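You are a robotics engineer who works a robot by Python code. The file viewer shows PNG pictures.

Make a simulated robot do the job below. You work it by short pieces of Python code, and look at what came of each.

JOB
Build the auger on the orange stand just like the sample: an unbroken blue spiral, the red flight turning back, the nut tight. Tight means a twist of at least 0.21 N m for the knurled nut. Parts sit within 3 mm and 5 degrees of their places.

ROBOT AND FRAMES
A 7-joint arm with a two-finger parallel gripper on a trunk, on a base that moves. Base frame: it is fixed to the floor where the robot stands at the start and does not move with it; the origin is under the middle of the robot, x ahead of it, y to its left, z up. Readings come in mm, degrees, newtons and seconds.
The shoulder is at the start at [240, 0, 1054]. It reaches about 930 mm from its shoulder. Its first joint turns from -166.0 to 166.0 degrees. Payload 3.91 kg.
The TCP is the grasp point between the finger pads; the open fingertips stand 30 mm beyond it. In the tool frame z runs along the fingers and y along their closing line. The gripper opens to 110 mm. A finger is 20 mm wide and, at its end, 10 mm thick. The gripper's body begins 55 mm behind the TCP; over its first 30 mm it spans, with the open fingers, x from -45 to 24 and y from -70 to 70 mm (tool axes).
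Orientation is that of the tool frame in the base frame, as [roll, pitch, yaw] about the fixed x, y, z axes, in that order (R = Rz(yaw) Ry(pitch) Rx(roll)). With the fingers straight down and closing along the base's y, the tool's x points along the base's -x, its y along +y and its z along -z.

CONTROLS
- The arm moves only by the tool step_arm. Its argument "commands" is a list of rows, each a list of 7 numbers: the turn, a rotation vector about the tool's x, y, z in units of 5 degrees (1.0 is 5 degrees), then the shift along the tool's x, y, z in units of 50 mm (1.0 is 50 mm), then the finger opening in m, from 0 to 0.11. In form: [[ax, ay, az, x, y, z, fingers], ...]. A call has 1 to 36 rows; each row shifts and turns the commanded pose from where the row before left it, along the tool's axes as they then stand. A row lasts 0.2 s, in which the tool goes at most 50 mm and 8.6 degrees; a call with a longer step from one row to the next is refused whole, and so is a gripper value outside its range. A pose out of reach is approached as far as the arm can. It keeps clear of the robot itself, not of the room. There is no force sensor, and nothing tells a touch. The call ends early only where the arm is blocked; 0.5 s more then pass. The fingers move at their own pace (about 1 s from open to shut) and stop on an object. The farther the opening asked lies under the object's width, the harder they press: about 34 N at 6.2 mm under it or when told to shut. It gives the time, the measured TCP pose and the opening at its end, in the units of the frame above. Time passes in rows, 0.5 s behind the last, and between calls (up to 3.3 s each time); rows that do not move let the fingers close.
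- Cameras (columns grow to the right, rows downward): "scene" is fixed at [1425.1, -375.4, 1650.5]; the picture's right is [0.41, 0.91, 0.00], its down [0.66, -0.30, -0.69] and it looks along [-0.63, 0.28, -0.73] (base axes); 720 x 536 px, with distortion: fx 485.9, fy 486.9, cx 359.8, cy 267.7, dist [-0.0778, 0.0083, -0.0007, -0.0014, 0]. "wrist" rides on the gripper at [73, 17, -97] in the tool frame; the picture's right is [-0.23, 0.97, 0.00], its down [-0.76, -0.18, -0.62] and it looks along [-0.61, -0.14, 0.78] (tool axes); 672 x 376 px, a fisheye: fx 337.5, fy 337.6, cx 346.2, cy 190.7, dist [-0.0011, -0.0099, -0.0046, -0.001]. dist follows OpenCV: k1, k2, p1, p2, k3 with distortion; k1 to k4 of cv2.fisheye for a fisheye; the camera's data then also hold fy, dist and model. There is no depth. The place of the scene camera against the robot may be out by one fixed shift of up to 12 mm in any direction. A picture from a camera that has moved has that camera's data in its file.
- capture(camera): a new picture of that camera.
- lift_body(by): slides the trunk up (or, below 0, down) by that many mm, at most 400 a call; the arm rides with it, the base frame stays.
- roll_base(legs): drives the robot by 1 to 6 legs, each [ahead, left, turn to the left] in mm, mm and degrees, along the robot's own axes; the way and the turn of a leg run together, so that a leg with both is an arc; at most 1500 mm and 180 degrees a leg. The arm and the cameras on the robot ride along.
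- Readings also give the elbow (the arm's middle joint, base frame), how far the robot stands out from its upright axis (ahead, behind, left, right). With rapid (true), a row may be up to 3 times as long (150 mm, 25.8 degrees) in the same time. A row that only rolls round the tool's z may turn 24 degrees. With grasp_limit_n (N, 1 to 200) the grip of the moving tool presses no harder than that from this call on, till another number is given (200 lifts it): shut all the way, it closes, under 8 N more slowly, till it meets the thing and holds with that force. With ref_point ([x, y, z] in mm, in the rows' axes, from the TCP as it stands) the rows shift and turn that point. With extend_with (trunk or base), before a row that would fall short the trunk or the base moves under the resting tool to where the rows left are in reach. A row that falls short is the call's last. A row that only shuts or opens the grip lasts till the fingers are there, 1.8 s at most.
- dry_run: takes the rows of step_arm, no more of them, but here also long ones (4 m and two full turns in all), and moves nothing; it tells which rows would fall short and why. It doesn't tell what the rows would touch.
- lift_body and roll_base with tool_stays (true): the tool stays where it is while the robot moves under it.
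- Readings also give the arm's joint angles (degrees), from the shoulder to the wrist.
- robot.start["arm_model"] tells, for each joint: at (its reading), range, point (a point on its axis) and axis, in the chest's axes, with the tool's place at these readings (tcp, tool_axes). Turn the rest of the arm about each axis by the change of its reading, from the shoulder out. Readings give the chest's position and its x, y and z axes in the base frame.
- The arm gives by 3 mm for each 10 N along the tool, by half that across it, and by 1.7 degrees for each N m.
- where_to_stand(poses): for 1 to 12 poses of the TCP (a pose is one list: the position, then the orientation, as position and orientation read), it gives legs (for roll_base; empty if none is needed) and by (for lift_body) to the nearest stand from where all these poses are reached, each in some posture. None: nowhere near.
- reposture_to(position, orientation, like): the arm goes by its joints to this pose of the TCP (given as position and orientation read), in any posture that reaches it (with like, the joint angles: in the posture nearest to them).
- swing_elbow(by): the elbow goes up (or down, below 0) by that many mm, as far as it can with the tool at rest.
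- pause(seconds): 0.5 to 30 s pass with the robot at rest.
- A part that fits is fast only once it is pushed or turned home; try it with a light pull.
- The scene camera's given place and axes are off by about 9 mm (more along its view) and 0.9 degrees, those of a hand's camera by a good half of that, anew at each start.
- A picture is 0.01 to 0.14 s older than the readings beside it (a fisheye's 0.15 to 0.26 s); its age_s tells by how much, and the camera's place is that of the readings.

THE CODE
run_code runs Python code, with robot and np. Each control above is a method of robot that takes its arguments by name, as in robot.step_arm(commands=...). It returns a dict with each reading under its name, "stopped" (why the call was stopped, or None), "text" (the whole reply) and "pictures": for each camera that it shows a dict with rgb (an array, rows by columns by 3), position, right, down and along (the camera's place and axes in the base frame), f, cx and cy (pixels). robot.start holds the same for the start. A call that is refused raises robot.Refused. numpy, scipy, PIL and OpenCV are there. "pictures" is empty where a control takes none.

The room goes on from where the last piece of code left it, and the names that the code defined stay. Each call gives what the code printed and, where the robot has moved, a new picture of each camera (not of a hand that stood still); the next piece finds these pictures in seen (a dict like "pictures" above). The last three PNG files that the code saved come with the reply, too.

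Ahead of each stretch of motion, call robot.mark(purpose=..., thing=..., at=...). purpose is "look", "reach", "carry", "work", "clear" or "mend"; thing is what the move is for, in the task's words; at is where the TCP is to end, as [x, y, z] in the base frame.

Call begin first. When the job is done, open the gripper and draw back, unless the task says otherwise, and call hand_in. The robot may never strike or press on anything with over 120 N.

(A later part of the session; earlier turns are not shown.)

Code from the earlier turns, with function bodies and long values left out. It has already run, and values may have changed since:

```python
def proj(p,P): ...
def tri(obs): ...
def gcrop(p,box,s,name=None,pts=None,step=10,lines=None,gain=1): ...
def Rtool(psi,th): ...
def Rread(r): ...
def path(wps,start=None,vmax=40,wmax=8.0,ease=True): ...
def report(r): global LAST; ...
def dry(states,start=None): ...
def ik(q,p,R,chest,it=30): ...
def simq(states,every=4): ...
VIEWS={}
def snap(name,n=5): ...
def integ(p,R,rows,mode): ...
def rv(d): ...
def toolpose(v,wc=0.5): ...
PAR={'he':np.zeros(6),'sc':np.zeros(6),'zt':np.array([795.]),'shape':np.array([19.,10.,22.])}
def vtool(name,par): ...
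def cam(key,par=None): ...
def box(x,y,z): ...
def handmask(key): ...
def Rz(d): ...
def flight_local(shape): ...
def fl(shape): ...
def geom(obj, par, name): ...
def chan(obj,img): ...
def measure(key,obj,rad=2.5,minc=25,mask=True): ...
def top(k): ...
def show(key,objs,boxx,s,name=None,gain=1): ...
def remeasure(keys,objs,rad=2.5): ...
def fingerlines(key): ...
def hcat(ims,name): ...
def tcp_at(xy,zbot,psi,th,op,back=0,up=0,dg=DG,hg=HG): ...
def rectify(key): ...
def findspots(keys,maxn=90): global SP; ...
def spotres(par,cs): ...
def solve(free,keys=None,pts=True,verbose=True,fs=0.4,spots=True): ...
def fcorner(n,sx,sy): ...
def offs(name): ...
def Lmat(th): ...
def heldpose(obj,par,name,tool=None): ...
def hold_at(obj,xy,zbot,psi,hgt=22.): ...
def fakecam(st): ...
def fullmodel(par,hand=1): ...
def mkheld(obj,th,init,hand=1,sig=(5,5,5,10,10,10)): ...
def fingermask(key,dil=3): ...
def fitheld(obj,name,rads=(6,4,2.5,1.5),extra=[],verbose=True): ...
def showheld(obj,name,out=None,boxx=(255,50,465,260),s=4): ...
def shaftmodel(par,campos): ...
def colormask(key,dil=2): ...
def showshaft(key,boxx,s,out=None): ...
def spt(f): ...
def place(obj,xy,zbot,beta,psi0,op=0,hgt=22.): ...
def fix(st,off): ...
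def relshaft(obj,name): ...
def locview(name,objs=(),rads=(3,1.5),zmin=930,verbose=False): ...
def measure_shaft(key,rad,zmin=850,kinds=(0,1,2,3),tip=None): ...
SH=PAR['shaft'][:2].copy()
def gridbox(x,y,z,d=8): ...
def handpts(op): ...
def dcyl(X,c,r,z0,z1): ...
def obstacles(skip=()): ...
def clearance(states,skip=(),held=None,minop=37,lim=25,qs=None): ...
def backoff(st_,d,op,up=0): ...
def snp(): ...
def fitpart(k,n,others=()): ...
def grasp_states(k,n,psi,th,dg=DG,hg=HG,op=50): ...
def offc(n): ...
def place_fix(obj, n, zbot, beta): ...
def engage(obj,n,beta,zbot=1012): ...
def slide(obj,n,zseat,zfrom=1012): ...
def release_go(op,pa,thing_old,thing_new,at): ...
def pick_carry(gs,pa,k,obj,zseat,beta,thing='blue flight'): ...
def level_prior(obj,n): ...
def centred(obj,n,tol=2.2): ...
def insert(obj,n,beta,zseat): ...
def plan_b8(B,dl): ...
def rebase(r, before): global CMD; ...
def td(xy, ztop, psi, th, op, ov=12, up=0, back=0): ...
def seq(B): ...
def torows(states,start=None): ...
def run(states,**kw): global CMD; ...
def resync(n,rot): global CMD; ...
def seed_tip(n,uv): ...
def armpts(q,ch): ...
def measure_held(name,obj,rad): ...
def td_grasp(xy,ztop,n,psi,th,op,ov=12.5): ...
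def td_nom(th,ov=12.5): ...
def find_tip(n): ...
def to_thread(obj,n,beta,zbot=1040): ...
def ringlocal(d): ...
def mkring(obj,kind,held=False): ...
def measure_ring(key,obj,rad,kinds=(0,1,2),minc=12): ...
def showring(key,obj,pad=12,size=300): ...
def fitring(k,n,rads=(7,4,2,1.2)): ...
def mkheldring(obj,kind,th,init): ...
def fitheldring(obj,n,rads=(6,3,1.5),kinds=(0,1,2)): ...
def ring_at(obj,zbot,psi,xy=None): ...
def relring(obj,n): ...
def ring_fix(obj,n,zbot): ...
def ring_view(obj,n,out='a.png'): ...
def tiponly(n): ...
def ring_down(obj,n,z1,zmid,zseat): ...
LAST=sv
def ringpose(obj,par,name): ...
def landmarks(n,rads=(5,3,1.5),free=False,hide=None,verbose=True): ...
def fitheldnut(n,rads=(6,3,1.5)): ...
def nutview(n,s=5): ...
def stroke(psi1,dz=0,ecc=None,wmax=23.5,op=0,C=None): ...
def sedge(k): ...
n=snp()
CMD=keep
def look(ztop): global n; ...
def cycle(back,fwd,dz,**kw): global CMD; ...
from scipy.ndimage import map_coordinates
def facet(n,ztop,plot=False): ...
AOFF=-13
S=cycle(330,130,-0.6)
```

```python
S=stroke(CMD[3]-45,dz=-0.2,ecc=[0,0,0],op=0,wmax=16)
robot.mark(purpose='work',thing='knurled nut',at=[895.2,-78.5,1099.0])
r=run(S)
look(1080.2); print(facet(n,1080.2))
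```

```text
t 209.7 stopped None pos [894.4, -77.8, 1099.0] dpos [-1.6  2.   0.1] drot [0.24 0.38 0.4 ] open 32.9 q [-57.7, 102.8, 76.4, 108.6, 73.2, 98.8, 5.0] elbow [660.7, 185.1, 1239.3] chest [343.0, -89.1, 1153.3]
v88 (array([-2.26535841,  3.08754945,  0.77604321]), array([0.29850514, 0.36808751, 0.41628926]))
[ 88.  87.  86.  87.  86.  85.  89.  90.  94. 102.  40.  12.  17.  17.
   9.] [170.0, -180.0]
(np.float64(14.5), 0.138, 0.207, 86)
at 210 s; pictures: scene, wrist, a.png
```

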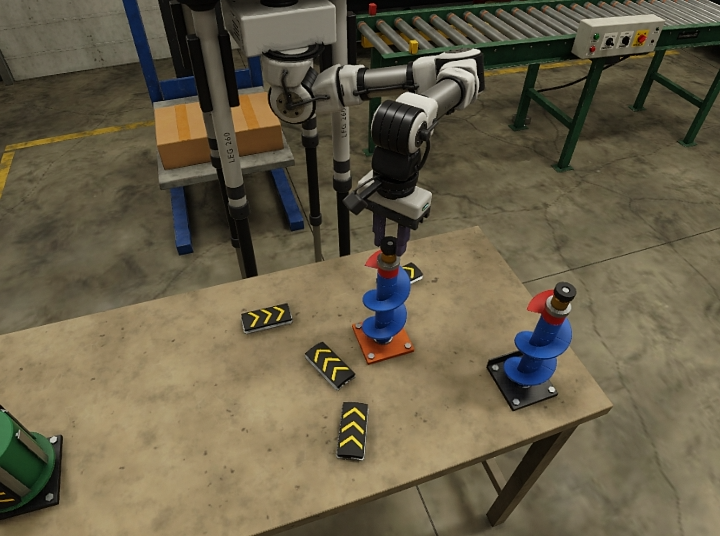

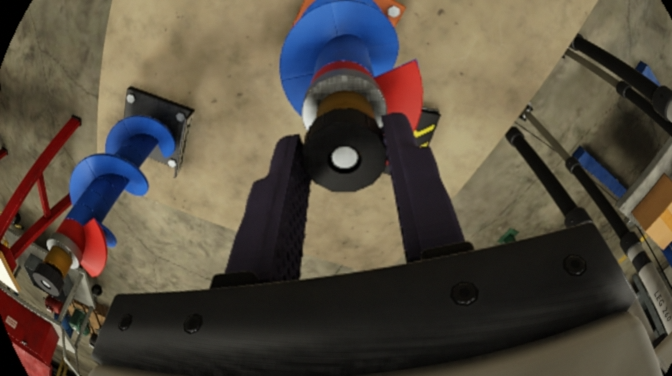

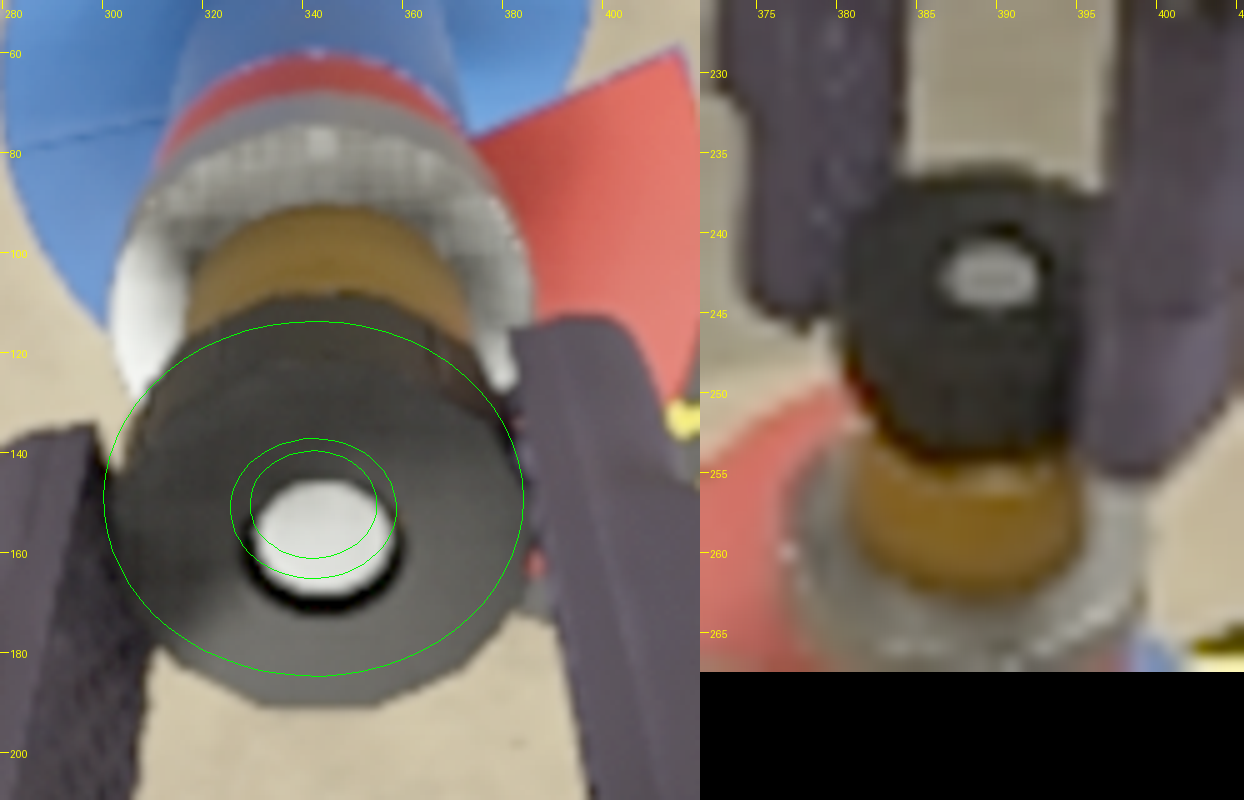

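```python
def look(ztop):
    global n
    n=snp(); print(n,offs(n))
    cm=cam((n,'w'))
    hcat([gcrop(cm,(280,50,420,210),5,gain=1.9,step=20), gcrop(cam((n,'s')),(372,226,406,268),16,gain=1.8,step=5)],'a.png')
    print(sedge(n),LAST["joints allow a turn about the tool's z of"])
S=stroke(CMD[3]-45,dz=-0.2,ecc=[0,0,0],op=0,wmax=16)
robot.mark(purpose='work',thing='knurled nut',at=[895.2,-78.5,1098.8])
r=run(S)
look(1080.2); print(facet(n,1080.2))
```

```text
t 210.8 stopped None pos [894.3, -77.0, 1098.3] dpos [-1.7  2.8 -0.4] drot [0.24 0.15 0.4 ] open 32.9 q [-57.4, 101.6, 75.8, 108.8, 74.3, 99.7, 49.6] elbow [660.7, 187.9, 1233.7] chest [343.1, -88.6, 1154.1]
v89 (array([-1.36384859,  2.14096977, -0.41599196]), array([0.25538702, 0.12435332, 0.44205887]))
[20. 19. 18. 18. 18. 18. 17. 19. 29. 31. 33. 34. 33. 35. 37.] [120.0, -230.0]
(np.float64(17.25), 0.114, 0.235, 112)
at 211 s; pictures: scene, wrist, a.png
```

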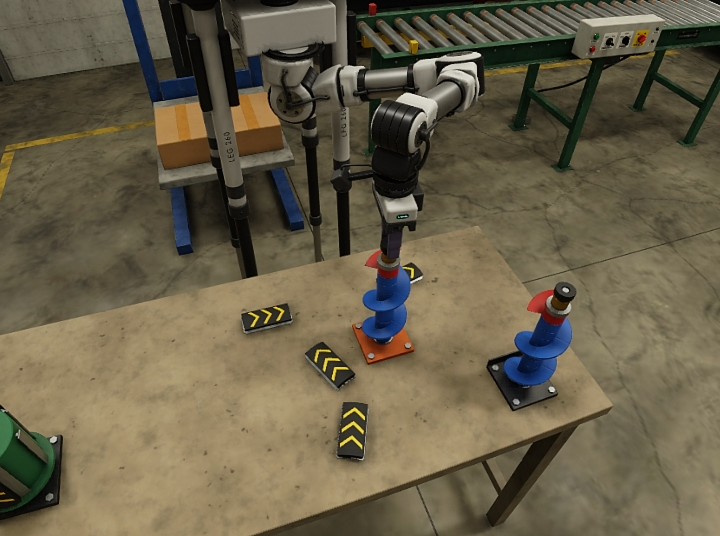

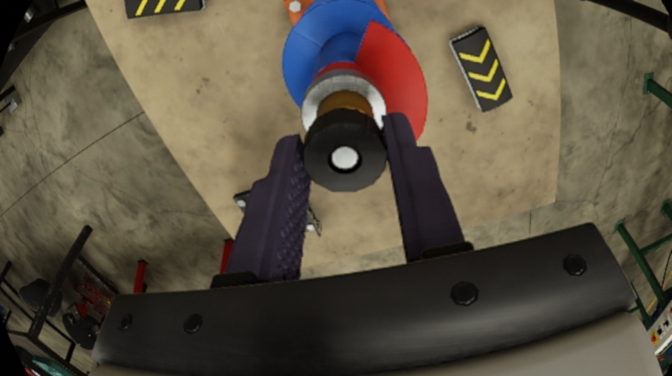

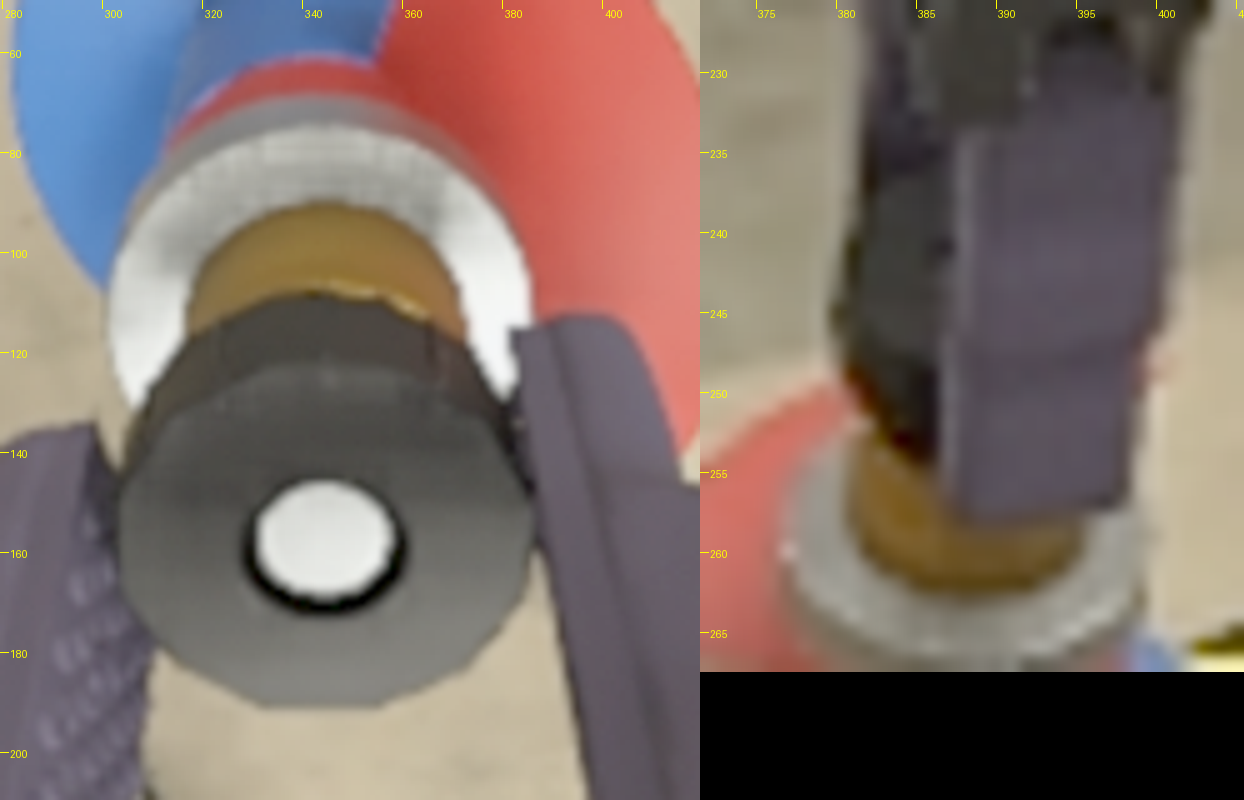

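```python
S=stroke(CMD[3]-50,dz=-0.2,ecc=[0,0,0],op=0,wmax=17)
robot.mark(purpose='work',thing='knurled nut',at=[895.2,-78.5,1098.5])
r=run(S)
look(1079.9); print(facet(n,1079.9))
```

```text
t 211.9 stopped None pos [894.7, -77.2, 1098.0] dpos [-1.3  2.6 -0.5] drot [0.09 0.27 0.3 ] open 32.9 q [-57.8, 103.3, 76.7, 108.5, 72.9, 98.2, 100.3] elbow [657.6, 186.5, 1246.3] chest [343.0, -90.4, 1152.0]
v90 (array([-1.40454456,  2.10517355, -0.57431311]), array([0.11723722, 0.25378902, 0.35561965]))
[26. 35. 47. 50. 51. 53. 54. 55. 56. 59. 46. 33. 33. 32. 29.] [70.0, -280.0]
(np.float64(17.5), 0.094, 0.238, 114)
at 212 s; pictures: scene, wrist, a.png
```

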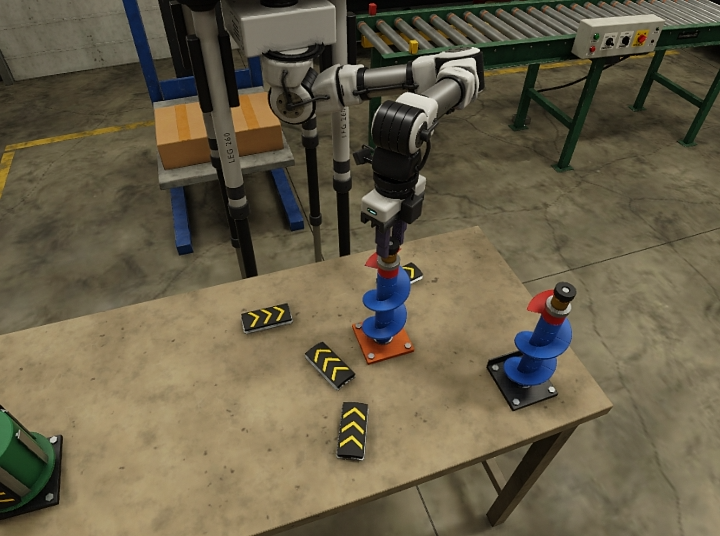

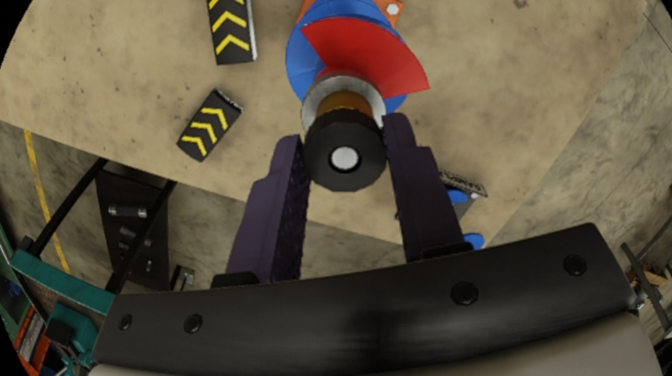

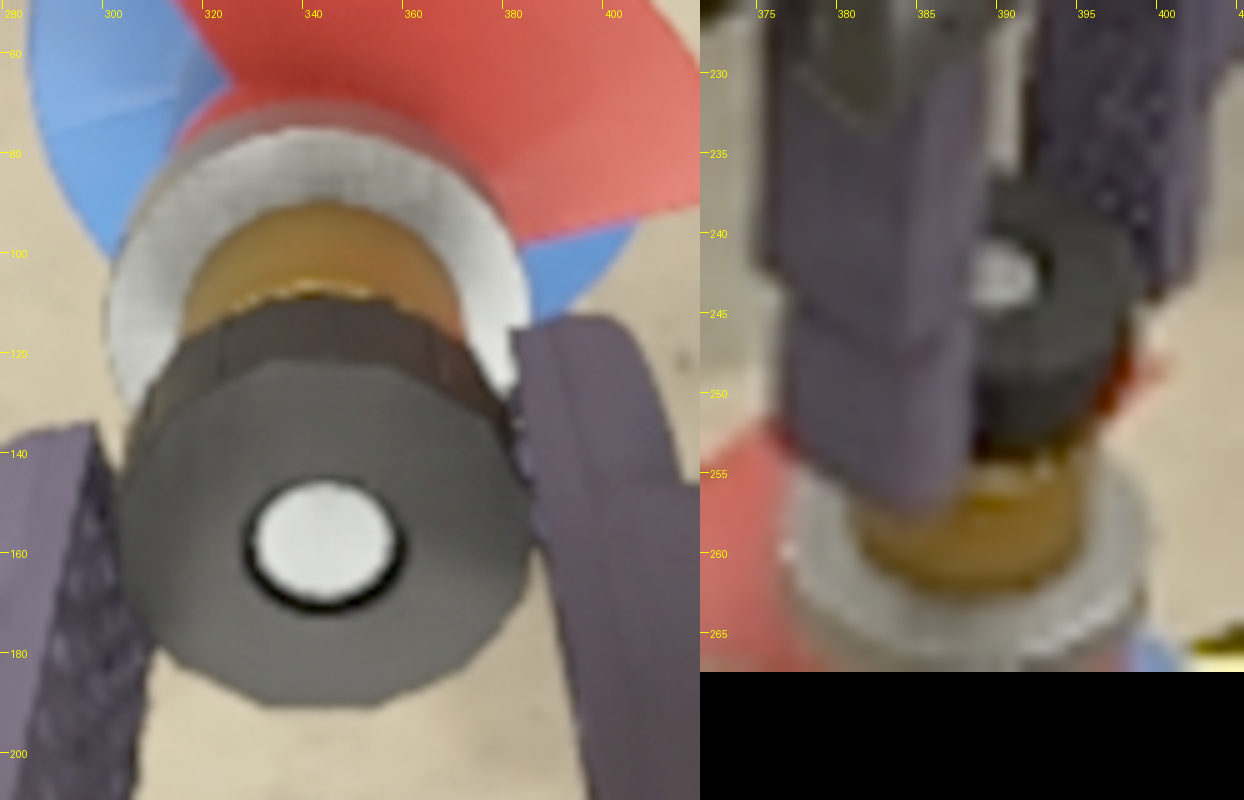

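```python
S=stroke(CMD[3]-62,dz=-0.2,ecc=[0,0,0],op=0,wmax=21)
robot.mark(purpose='work',thing='knurled nut',at=[895.2,-78.5,1098.2])
r=run(S)
look(1079.6); print(facet(n,1079.6))
```

```text
t 213.0 stopped None pos [895.2, -77.8, 1098.2] dpos [-0.8  2.  -0.1] drot [ 0.12  0.16 -0.2 ] open 32.9 q [-57.0, 100.1, 74.6, 108.6, 75.1, 101.2, 161.8] elbow [664.7, 187.3, 1226.9] chest [343.0, -90.6, 1152.3]
v91 (array([-0.77334552,  1.26425541, -0.70558473]), array([ 0.09824454,  0.16690168, -0.13891141]))
[ 52. 100.  90.  89.  87.  85.  88.  91.  93. 102.  65.  20.  21.  21.
  15.] [10.0, -340.0]
(np.float64(13.75), 0.203, 0.254, 97)
at 213 s; pictures: scene, wrist, a.png
```

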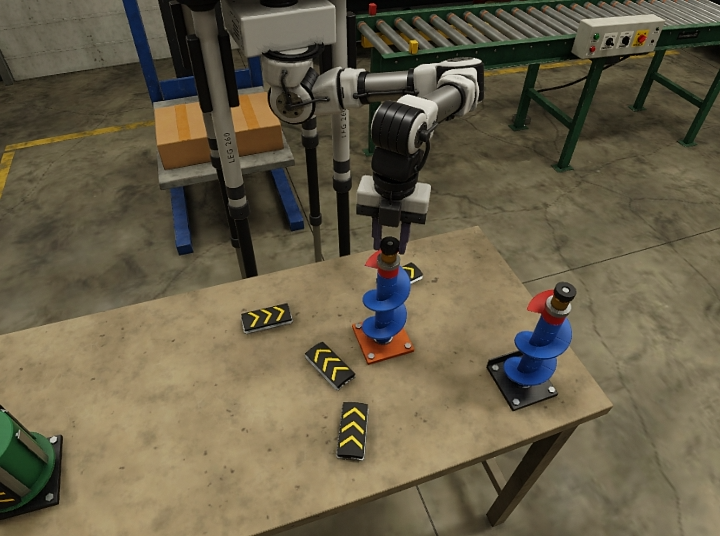

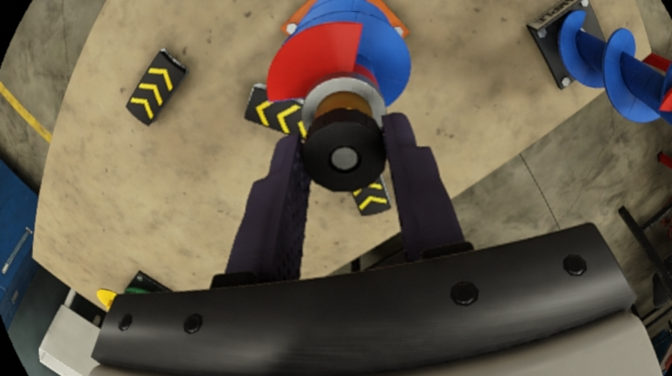

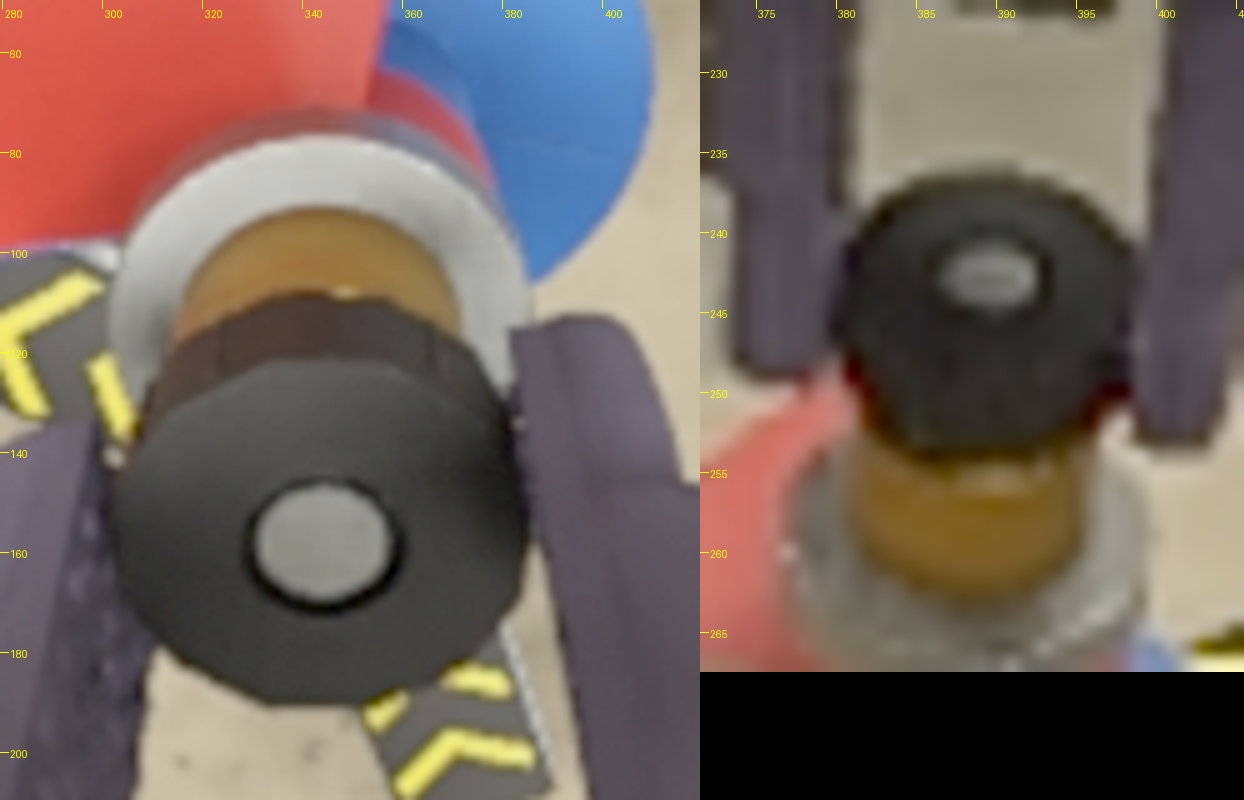

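```python
hcat([gcrop(cam((n,'s')),(368,226,408,276),14,gain=1.6,step=5),gcrop(cam((n,'s')),(540,275,580,325),14,gain=1.6,step=5),gcrop(cam(('v88','w')),(15,225,95,305),8,gain=1.9,step=10)],'a.png')
```

```text
at 213 s; pictures: a.png
```

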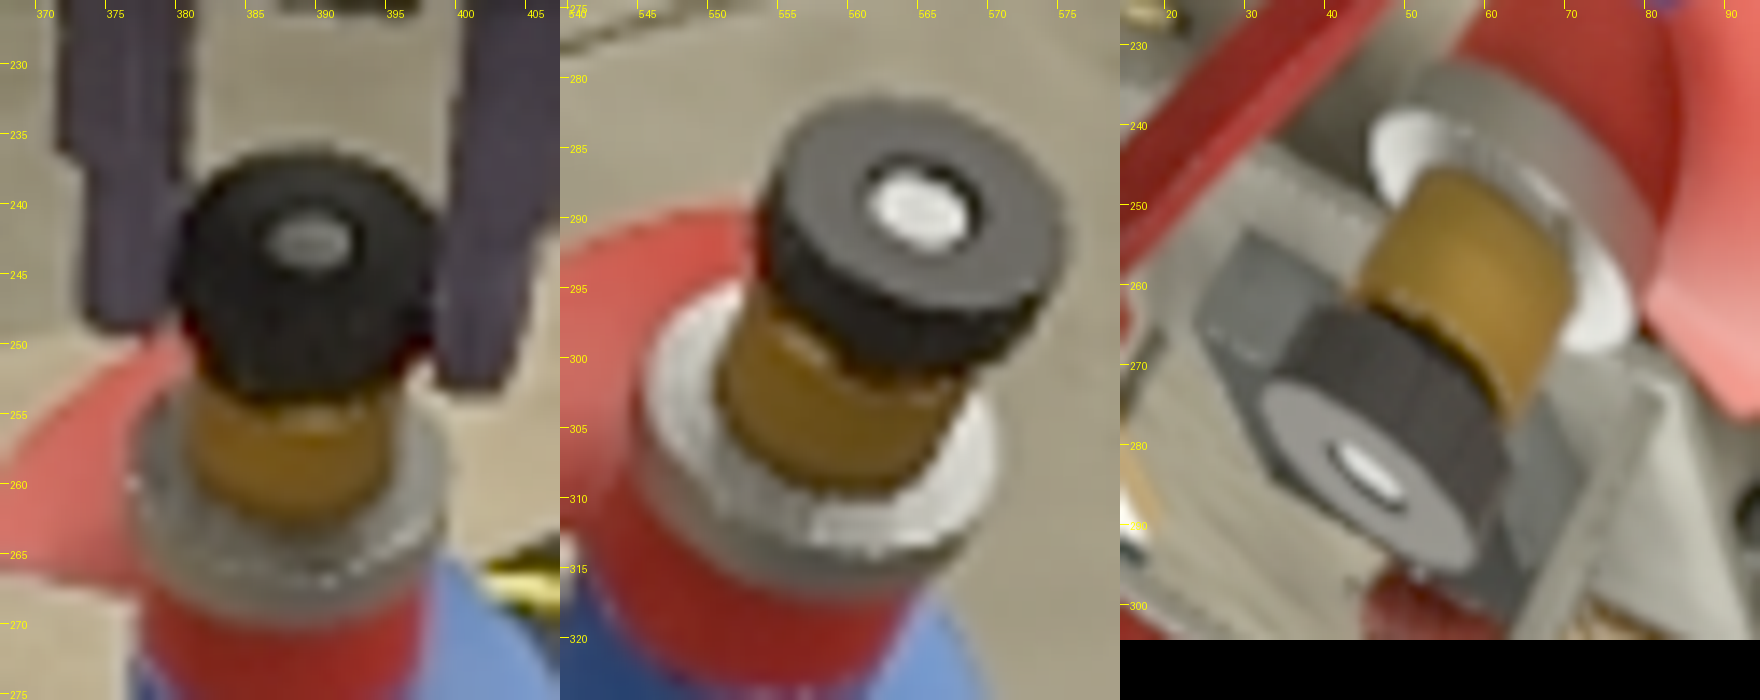

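```python
S=cycle(210,70,-0.1); print(len(S),dry(S))
robot.mark(purpose='work',thing='knurled nut',at=[895.2,-78.5,1098.0])
r=run(S)
look(1079.6); print(facet(n,1079.6))
```

```text
16 every row is in reach
t 218.1 stopped None pos [894.8, -78.0, 1098.7] dpos [-1.2  1.8  0.5] drot [0.02 0.32 0.2 ] open 32.5 q [-57.6, 102.3, 76.2, 108.7, 73.6, 98.9, 22.2] elbow [655.8, 186.5, 1237.2] chest [342.0, -91.5, 1154.9]
v92 (array([-0.79414848,  1.18591169,  0.45057041]), array([0.04335444, 0.26882647, 0.13947861]))
[71. 68. 67. 69. 72. 75. 76. 77. 80. 89. 67. 12.  8. 11. 10.] [150.0, -200.0]
(np.float64(12.25), 0.146, 0.236, 113)
at 218 s; pictures: scene, wrist, a.png
```

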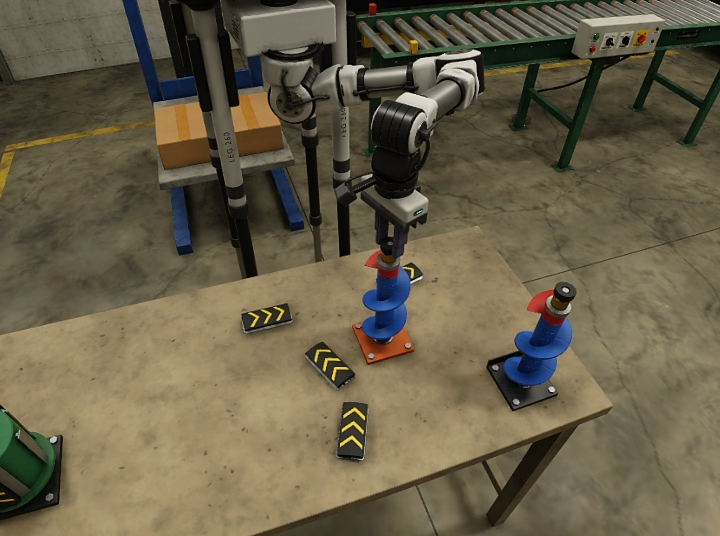

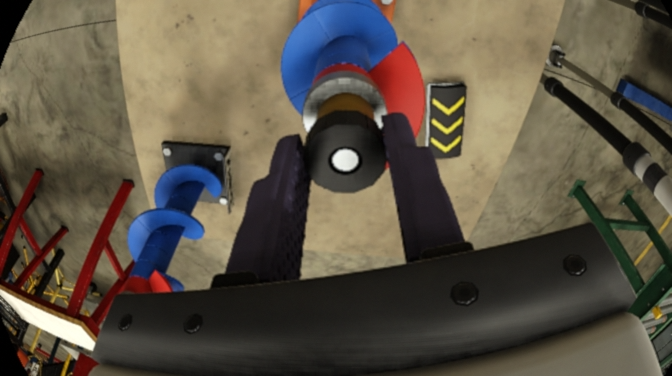

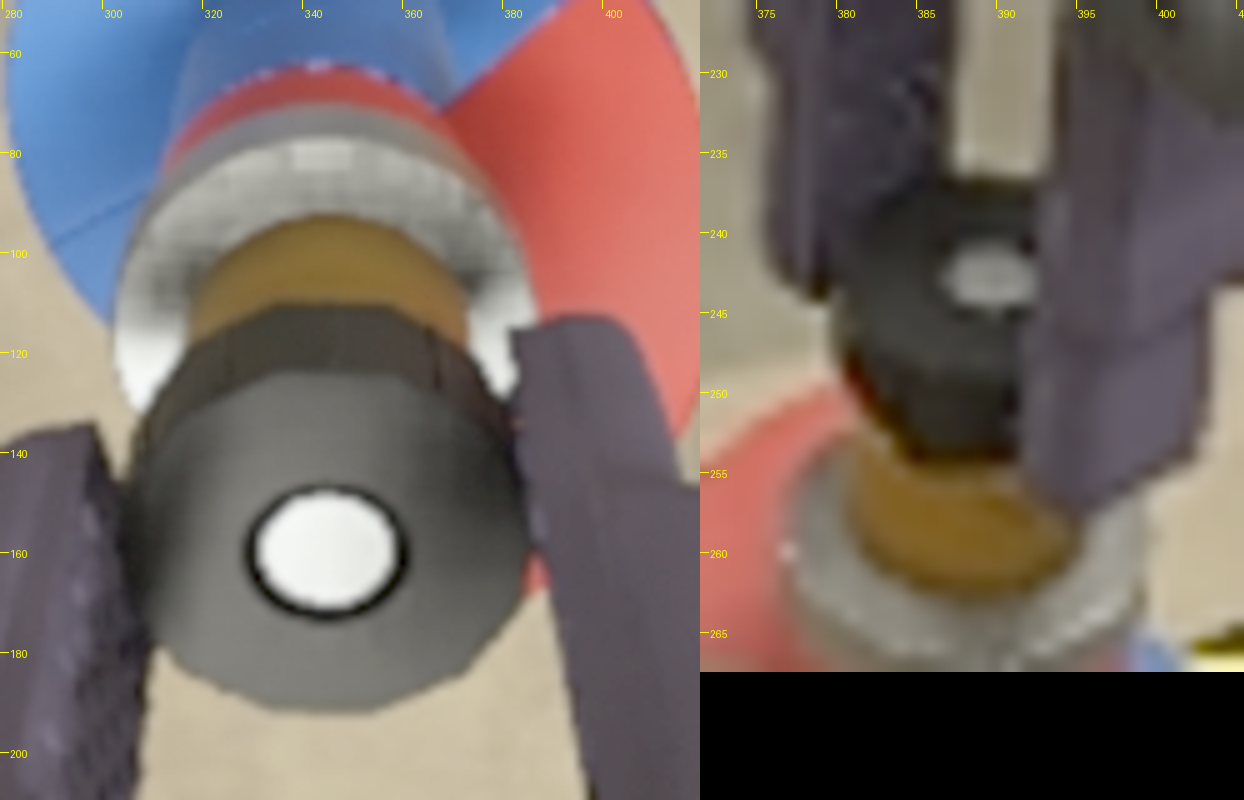

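```python
S=stroke(CMD[3]-70,dz=-0.3,ecc=[0,0,0],op=0,wmax=18)
robot.mark(purpose='work',thing='knurled nut',at=[895.2,-78.5,1097.8])
r=run(S)
look(1079.3); print(facet(n,1079.3))
```

```text
t 219.4 stopped None pos [895.0, -77.3, 1098.6] dpos [-1.   2.5  0.7] drot [0.08 0.42 0.2 ] open 32.6 q [-57.3, 101.2, 75.8, 108.7, 74.3, 99.9, 91.8] elbow [661.1, 189.6, 1236.2] chest [343.2, -91.2, 1155.4]
v93 (array([-0.76861575,  2.11028267, -0.03540225]), array([0.05947795, 0.41507789, 0.224779  ]))
[34. 30. 27. 27. 26. 29. 31. 31. 35. 38. 37. 36. 36. 37. 38.] [80.0, -270.0]
(np.float64(20.75), 0.117, 0.232, 111)
at 219 s; pictures: scene, wrist, a.png
```

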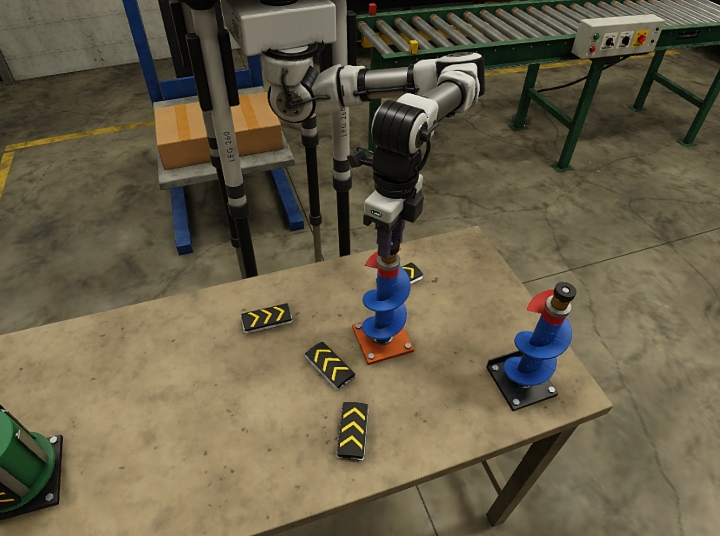

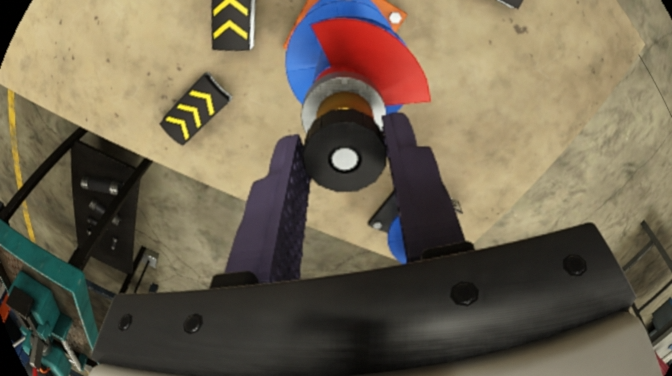

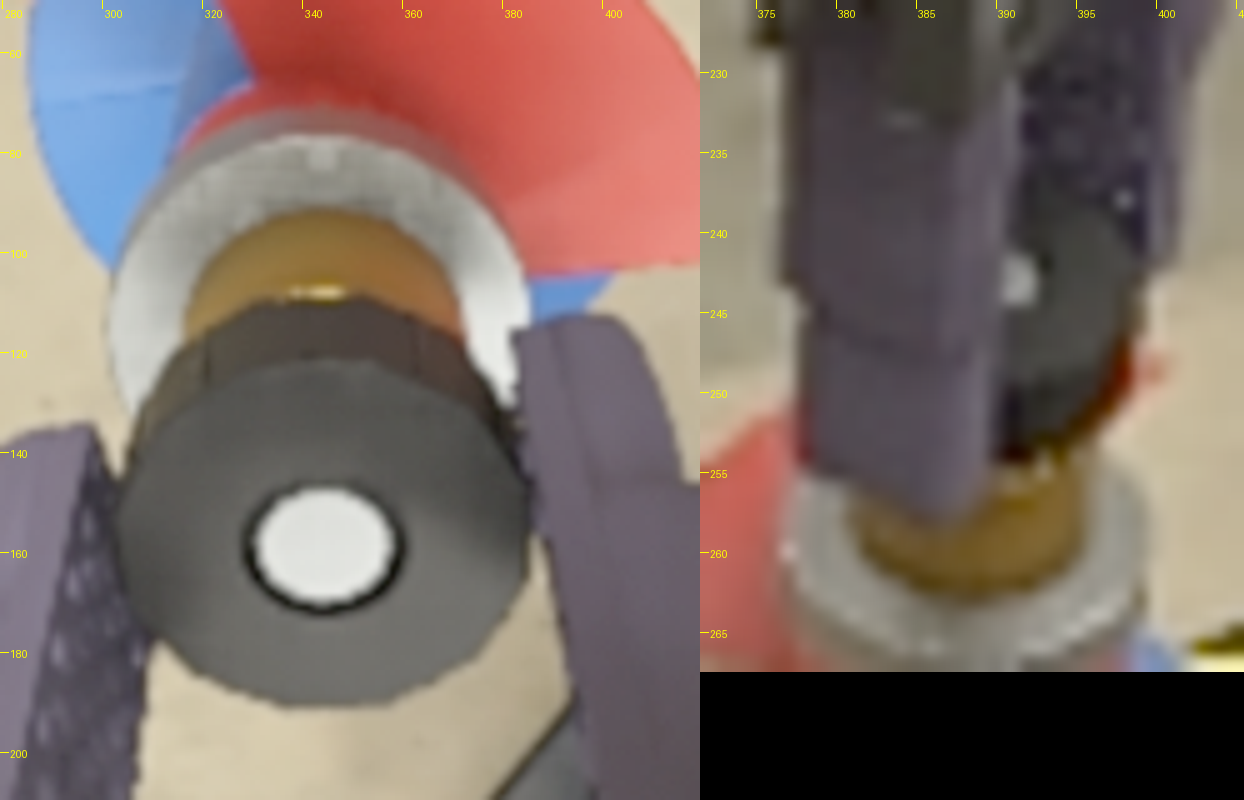

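```python
def rect(n,ztop,half=22,res=0.05):
    cm=cam((n,'w')); g=cm['rgb'].astype(float).mean(2); p,R=vtool(n,PAR)
    ex=-R[:,0].copy(); ex[2]=0; ex/=np.linalg.norm(ex); ey=np.cross([0,0,1],ex)
    return cm,g,ex,ey
def facet2(n,ztop,ret=False):
    cm,g,ex,ey=rect(n,ztop); c=np.r_[SH,ztop].astype(float)
    def prof(c,a,rr):
        X=c+np.outer(rr,np.cos(a)*ex+np.sin(a)*ey); uv=proj(cm,X); return map_coordinates(g,[uv[:,1],uv[:,0]],order=3)
    # centre from the tip's edge (bright inside)
    for it in range(4):
        A=np.radians(np.arange(0,360,6.)); rr=np.arange(2.5,8,0.04); r_=[]
        for a in A:
            d=-np.gradient(prof(c,a,rr)); i=np.argmax(d); sl=slice(max(i-10,0),i+11); w=np.clip(d[sl],0,None)**2; r_.append((rr[sl]*w).sum()/w.sum())
        k=np.linalg.lstsq(np.c_[np.ones_like(A),np.cos(A),np.sin(A)],np.array(r_),rcond=None)[0]; c=c+k[1]*ex+k[2]*ey
    A=np.radians(np.arange(-75,50,1.0)); rr=np.arange(14,20,0.05); out=[]
    for a in A:
        d=np.gradient(prof(c,a,rr)); i=np.argmax(d); sl=slice(max(i-10,0),i+11); w=np.clip(d[sl],0,None)**2; out.append(((rr[sl]*w).sum()/w.sum(),d[i]))
    out=np.array(out); w=(out[:,1]>0.55*np.percentile(out[:,1],80))*1.0; best=[]
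    for ph in np.arange(0,30,0.25):
        t=(np.degrees(A)-ph+15)%30-15; m=16.5/np.cos(np.radians(t)); ww=w.copy()
        M=np.c_[np.ones_like(A),np.cos(A),np.sin(A)]
        for _ in range(3):
            cc=np.linalg.lstsq(M*ww[:,None],(out[:,0]-m)*ww,rcond=None)[0]; e=(out[:,0]-m-M@cc); ww=w/np.sqrt(1+(e/.15)**2)
        best.append(((np.minimum(e**2,.25**2)*w).sum()/w.sum(),ph))
    b=min(best); psi=VIEWS[n]['cmd'][3]+offs(n)[1][2]
    return dict(inhand=float(b[1]),world=round(float((b[1]+psi)%30),1),rms=round(float(np.sqrt(b[0])),3),n=int(w.sum()),rt=round(float(k[0]),2),psi=round(float(psi),1))
for k,z in (('v84',1084.1),('v85',1082.5),('v86',1081),('v87',1080.5),('v88',1080.3),('v89',1080.1),('v90',1079.9),('v91',1079.6),('v92',1079.5),('v93',1079.5)):
    print(k,facet2(k,z),VIEWS[k]['open'])
hcat([gcrop(cam((k,'w')),(298,100,392,198),5,gain=2.2,step=20) for k in ('v90','v91','v92','v93')],'a.png')
```

```text
v84 {'inhand': 17.5, 'world': 14.1, 'rms': 0.139, 'n': 125, 'rt': 4.37, 'psi': 116.6} 44.5
v85 {'inhand': 15.0, 'world': 10.8, 'rms': 0.137, 'n': 83, 'rt': 4.77, 'psi': -214.2} 32.8
v86 {'inhand': 18.25, 'world': 14.3, 'rms': 0.147, 'n': 84, 'rt': 4.93, 'psi': -214.0} 32.8
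v87 {'inhand': 14.75, 'world': 1.3, 'rms': 0.089, 'n': 114, 'rt': 4.98, 'psi': -13.5} 32.9
v88 {'inhand': 14.5, 'world': 15.9, 'rms': 0.099, 'n': 114, 'rt': 5.14, 'psi': -58.6} 32.9
v89 {'inhand': 14.75, 'world': 1.2, 'rms': 0.107, 'n': 115, 'rt': 5.09, 'psi': -103.6} 32.9
v90 {'inhand': 15.25, 'world': 11.6, 'rms': 0.094, 'n': 115, 'rt': 5.1, 'psi': -153.6} 32.9
v91 {'inhand': 15.5, 'world': 9.4, 'rms': 0.148, 'n': 98, 'rt': 5.06, 'psi': -216.1} 32.9
v92 {'inhand': 14.25, 'world': 28.4, 'rms': 0.118, 'n': 118, 'rt': 5.2, 'psi': -75.9} 32.5
v93 {'inhand': 19.25, 'world': 23.5, 'rms': 0.101, 'n': 116, 'rt': 5.09, 'psi': -145.8} 32.6
at 219 s; pictures: a.png
```

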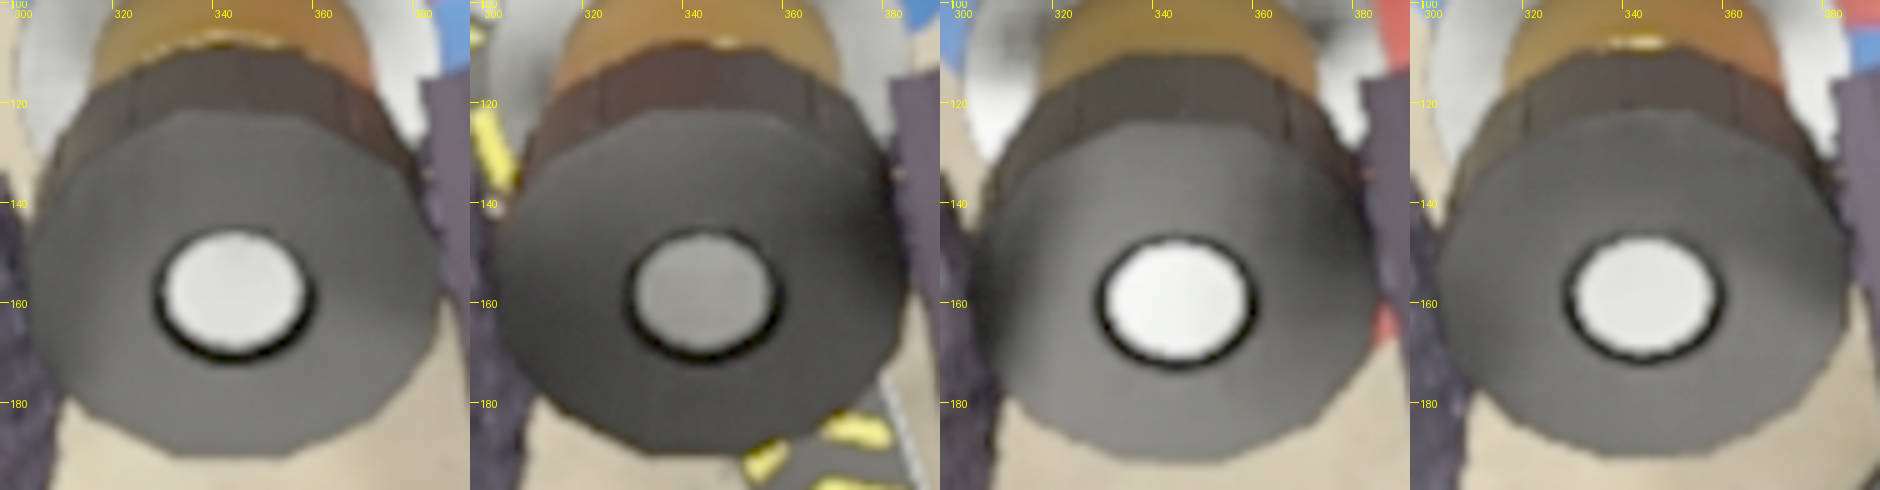

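```python
def depth(n,ztop):
    cm,g,ex,ey=rect(n,ztop); c=np.r_[SH,ztop].astype(float)
    def prof(c,a,rr):
        X=c+np.outer(rr,np.cos(a)*ex+np.sin(a)*ey); uv=proj(cm,X); return map_coordinates(g,[uv[:,1],uv[:,0]],order=3)
    A=np.radians(np.arange(0,360,6.)); M=np.c_[np.ones_like(A),np.cos(A),np.sin(A)]
    for it in range(4):
        rr=np.arange(2.5,8,0.02); r_=[]
        for a in A:
            d=-np.gradient(prof(c,a,rr)); i=np.argmax(d); sl=slice(max(i-20,0),i+21); w=np.clip(d[sl],0,None)**2; r_.append((rr[sl]*w).sum()/w.sum())
        k=np.linalg.lstsq(M,np.array(r_),rcond=None)[0]; c=c+k[1]*ex+k[2]*ey
    rr=np.arange(5.4,9.5,0.02); r_=[]
    for a in A:
        d=np.gradient(prof(c,a,rr)); i=np.argmax(d); sl=slice(max(i-20,0),i+21); w=np.clip(d[sl],0,None)**2+1e-9; r_.append((rr[sl]*w).sum()/w.sum())
    r_=np.array(r_); ww=np.ones(len(A))
    for _ in range(5):
        h=np.linalg.lstsq(M*ww[:,None],r_*ww,rcond=None)[0]; ww=1/np.sqrt(1+((r_-M@h)/.08)**2)
    # outer flat centre too
    v=cm['position']-c; tan=np.hypot(v[0],v[1])/v[2]
    return dict(rh=h[0].round(2),dx=h[1].round(3),dy=h[2].round(3),far=r_[[-2,-1,0,1,2]].mean().round(3),rt=k[0].round(2),depth=round(float(np.hypot(h[1],h[2])/tan),2))
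for k,z in (('v86',1081),('v87',1080.5),('v88',1080.3),('v89',1080.1),('v90',1079.9),('v91',1079.6),('v92',1079.5),('v93',1079.5)):
    print(k,depth(k,z))
```

```text
v86 {'rh': np.float64(6.85), 'dx': np.float64(1.007), 'dy': np.float64(-0.259), 'far': np.float64(7.92), 'rt': np.float64(4.93), 'depth': 1.65}
v87 {'rh': np.float64(6.74), 'dx': np.float64(0.86), 'dy': np.float64(-0.114), 'far': np.float64(7.606), 'rt': np.float64(4.98), 'depth': 1.32}
v88 {'rh': np.float64(6.89), 'dx': np.float64(0.734), 'dy': np.float64(-0.299), 'far': np.float64(7.767), 'rt': np.float64(5.14), 'depth': 1.2}
v89 {'rh': np.float64(6.81), 'dx': np.float64(0.763), 'dy': np.float64(-0.16), 'far': np.float64(7.62), 'rt': np.float64(5.09), 'depth': 1.19}
v90 {'rh': np.float64(6.7), 'dx': np.float64(0.609), 'dy': np.float64(-0.073), 'far': np.float64(7.385), 'rt': np.float64(5.1), 'depth': 0.95}
v91 {'rh': np.float64(6.61), 'dx': np.float64(0.513), 'dy': np.float64(-0.027), 'far': np.float64(7.168), 'rt': np.float64(5.06), 'depth': 0.79}
v92 {'rh': np.float64(6.72), 'dx': np.float64(0.313), 'dy': np.float64(-0.07), 'far': np.float64(7.065), 'rt': np.float64(5.2), 'depth': 0.49}
v93 {'rh': np.float64(6.57), 'dx': np.float64(0.213), 'dy': np.float64(-0.055), 'far': np.float64(6.763), 'rt': np.float64(5.09), 'depth': 0.34}
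at 219 s; pictures: none, as the robot has not moved
```

```python
hold=CMD.copy()
S=np.vstack([hold,hold,stroke(CMD[3]-25,dz=0,ecc=[0,0,0],op=0,wmax=6.5)])
robot.mark(purpose='work',thing='knurled nut',at=[895.2,-78.5,1097.8])
r=run(S,grasp_limit_n=200); R1=r
look(1079.5); print(facet2(n,1079.5),depth(n,1079.5))
```

```text
t 221.1 stopped None pos [895.5, -77.3, 1098.6] dpos [-0.5  2.5  0.7] drot [0.06 0.21 1.5 ] open 32.3 q [-57.5, 102.3, 76.1, 108.5, 73.6, 99.1, 115.8] elbow [658.2, 186.1, 1237.1] chest [341.7, -90.4, 1153.3]
v94 (array([-0.17598753,  2.46156508,  0.64074287]), array([0.09077874, 0.19274402, 1.58339754]))
[ 82.  83.  81.  82.  83.  84.  88.  92.  93. 101.  94.  26.  18.  21.
  17.] [50.0, -290.0]
{'inhand': 3.5, 'world': 14.1, 'rms': 0.109, 'n': 116, 'rt': 5.11, 'psi': -169.4} {'rh': np.float64(6.59), 'dx': np.float64(0.043), 'dy': np.float64(0.061), 'far': np.float64(6.572), 'rt': np.float64(5.11), 'depth': 0.12}
at 221 s; pictures: scene, wrist, a.png
```

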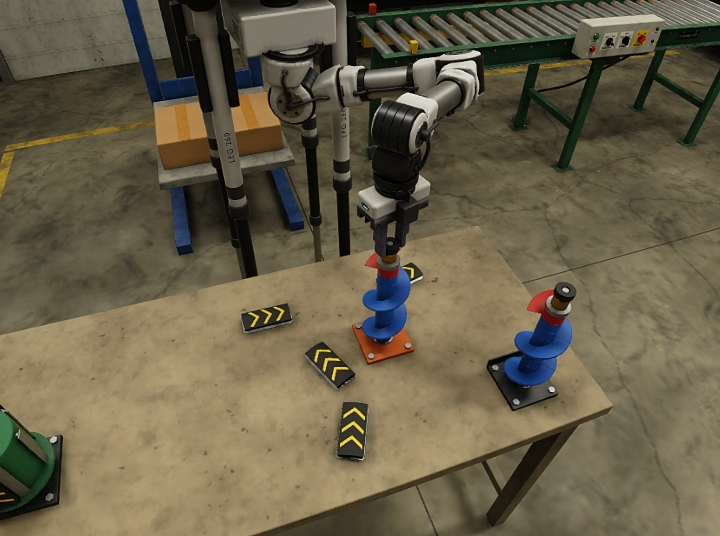

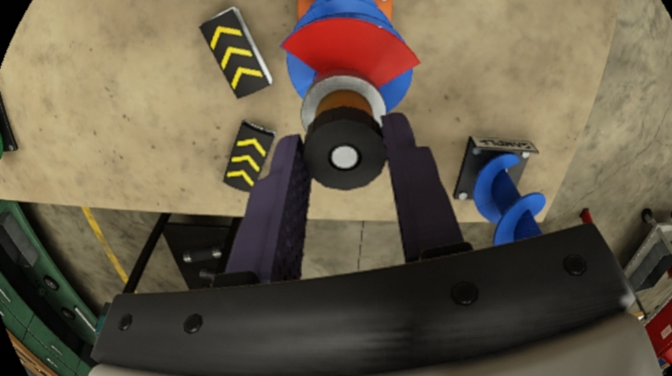

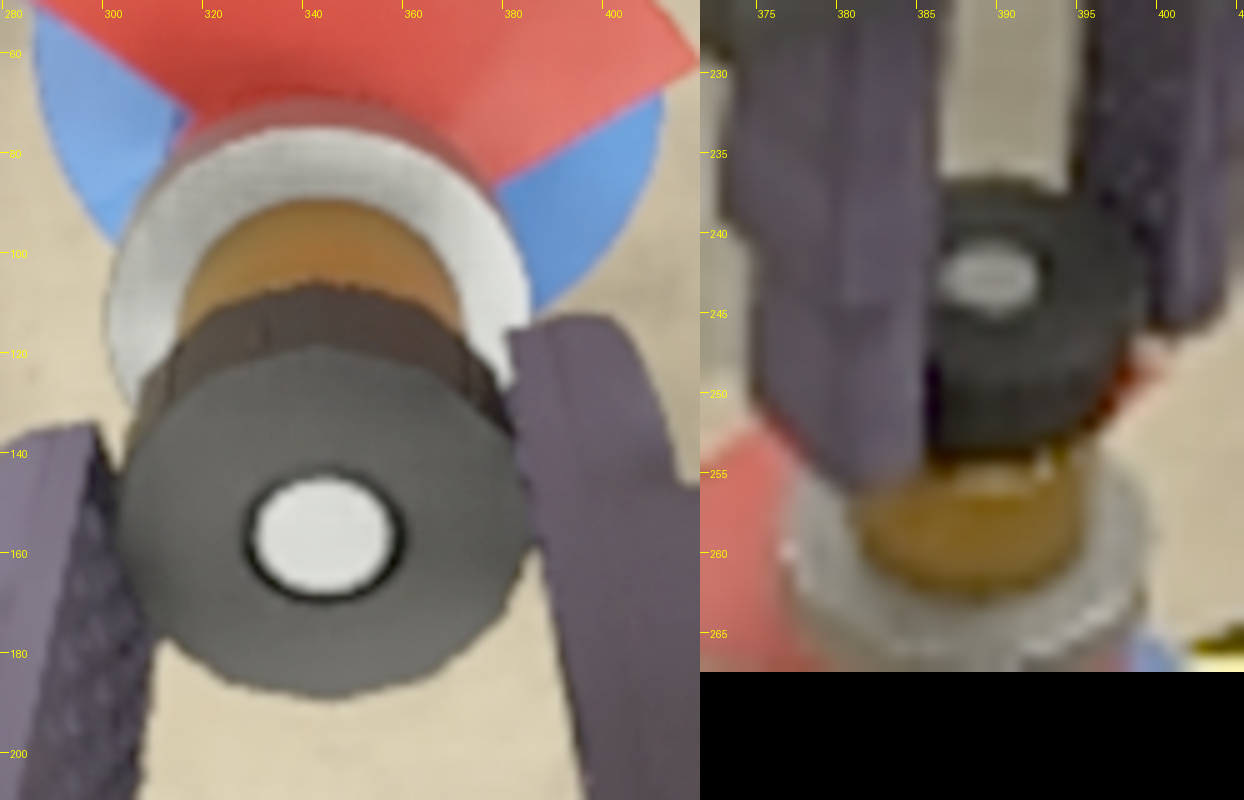

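```python
s=CMD.copy(); s[2]+=4.0
robot.mark(purpose='work',thing='knurled nut',at=[895.2,-78.5,1098.6])
r=run([(CMD+s)/2,s])
look(1079.5); print(facet2(n,1079.5),depth(n,1079.5))
```

```text
t 221.7 stopped None pos [895.6, -77.4, 1098.6] dpos [-0.4  2.4 -3.3] drot [0.15 0.33 1.1 ] open 32.3 q [-57.5, 102.4, 76.0, 108.5, 73.5, 99.2, 116.0] elbow [658.2, 186.1, 1237.1] chest [342.0, -90.2, 1153.0]
v95 (array([-0.67017416,  2.18992125, -4.0585668 ]), array([0.09745825, 0.32858717, 1.18280082]))
[ 82.  83.  81.  82.  84.  84.  90.  92.  94. 101.  94.  26.  19.  22.
  17.] [50.0, -290.0]
{'inhand': 3.75, 'world': 13.9, 'rms': 0.106, 'n': 115, 'rt': 5.07, 'psi': -169.8} {'rh': np.float64(6.6), 'dx': np.float64(0.009), 'dy': np.float64(0.074), 'far': np.float64(6.565), 'rt': np.float64(5.07), 'depth': 0.12}
at 222 s; pictures: scene, wrist, a.png
```

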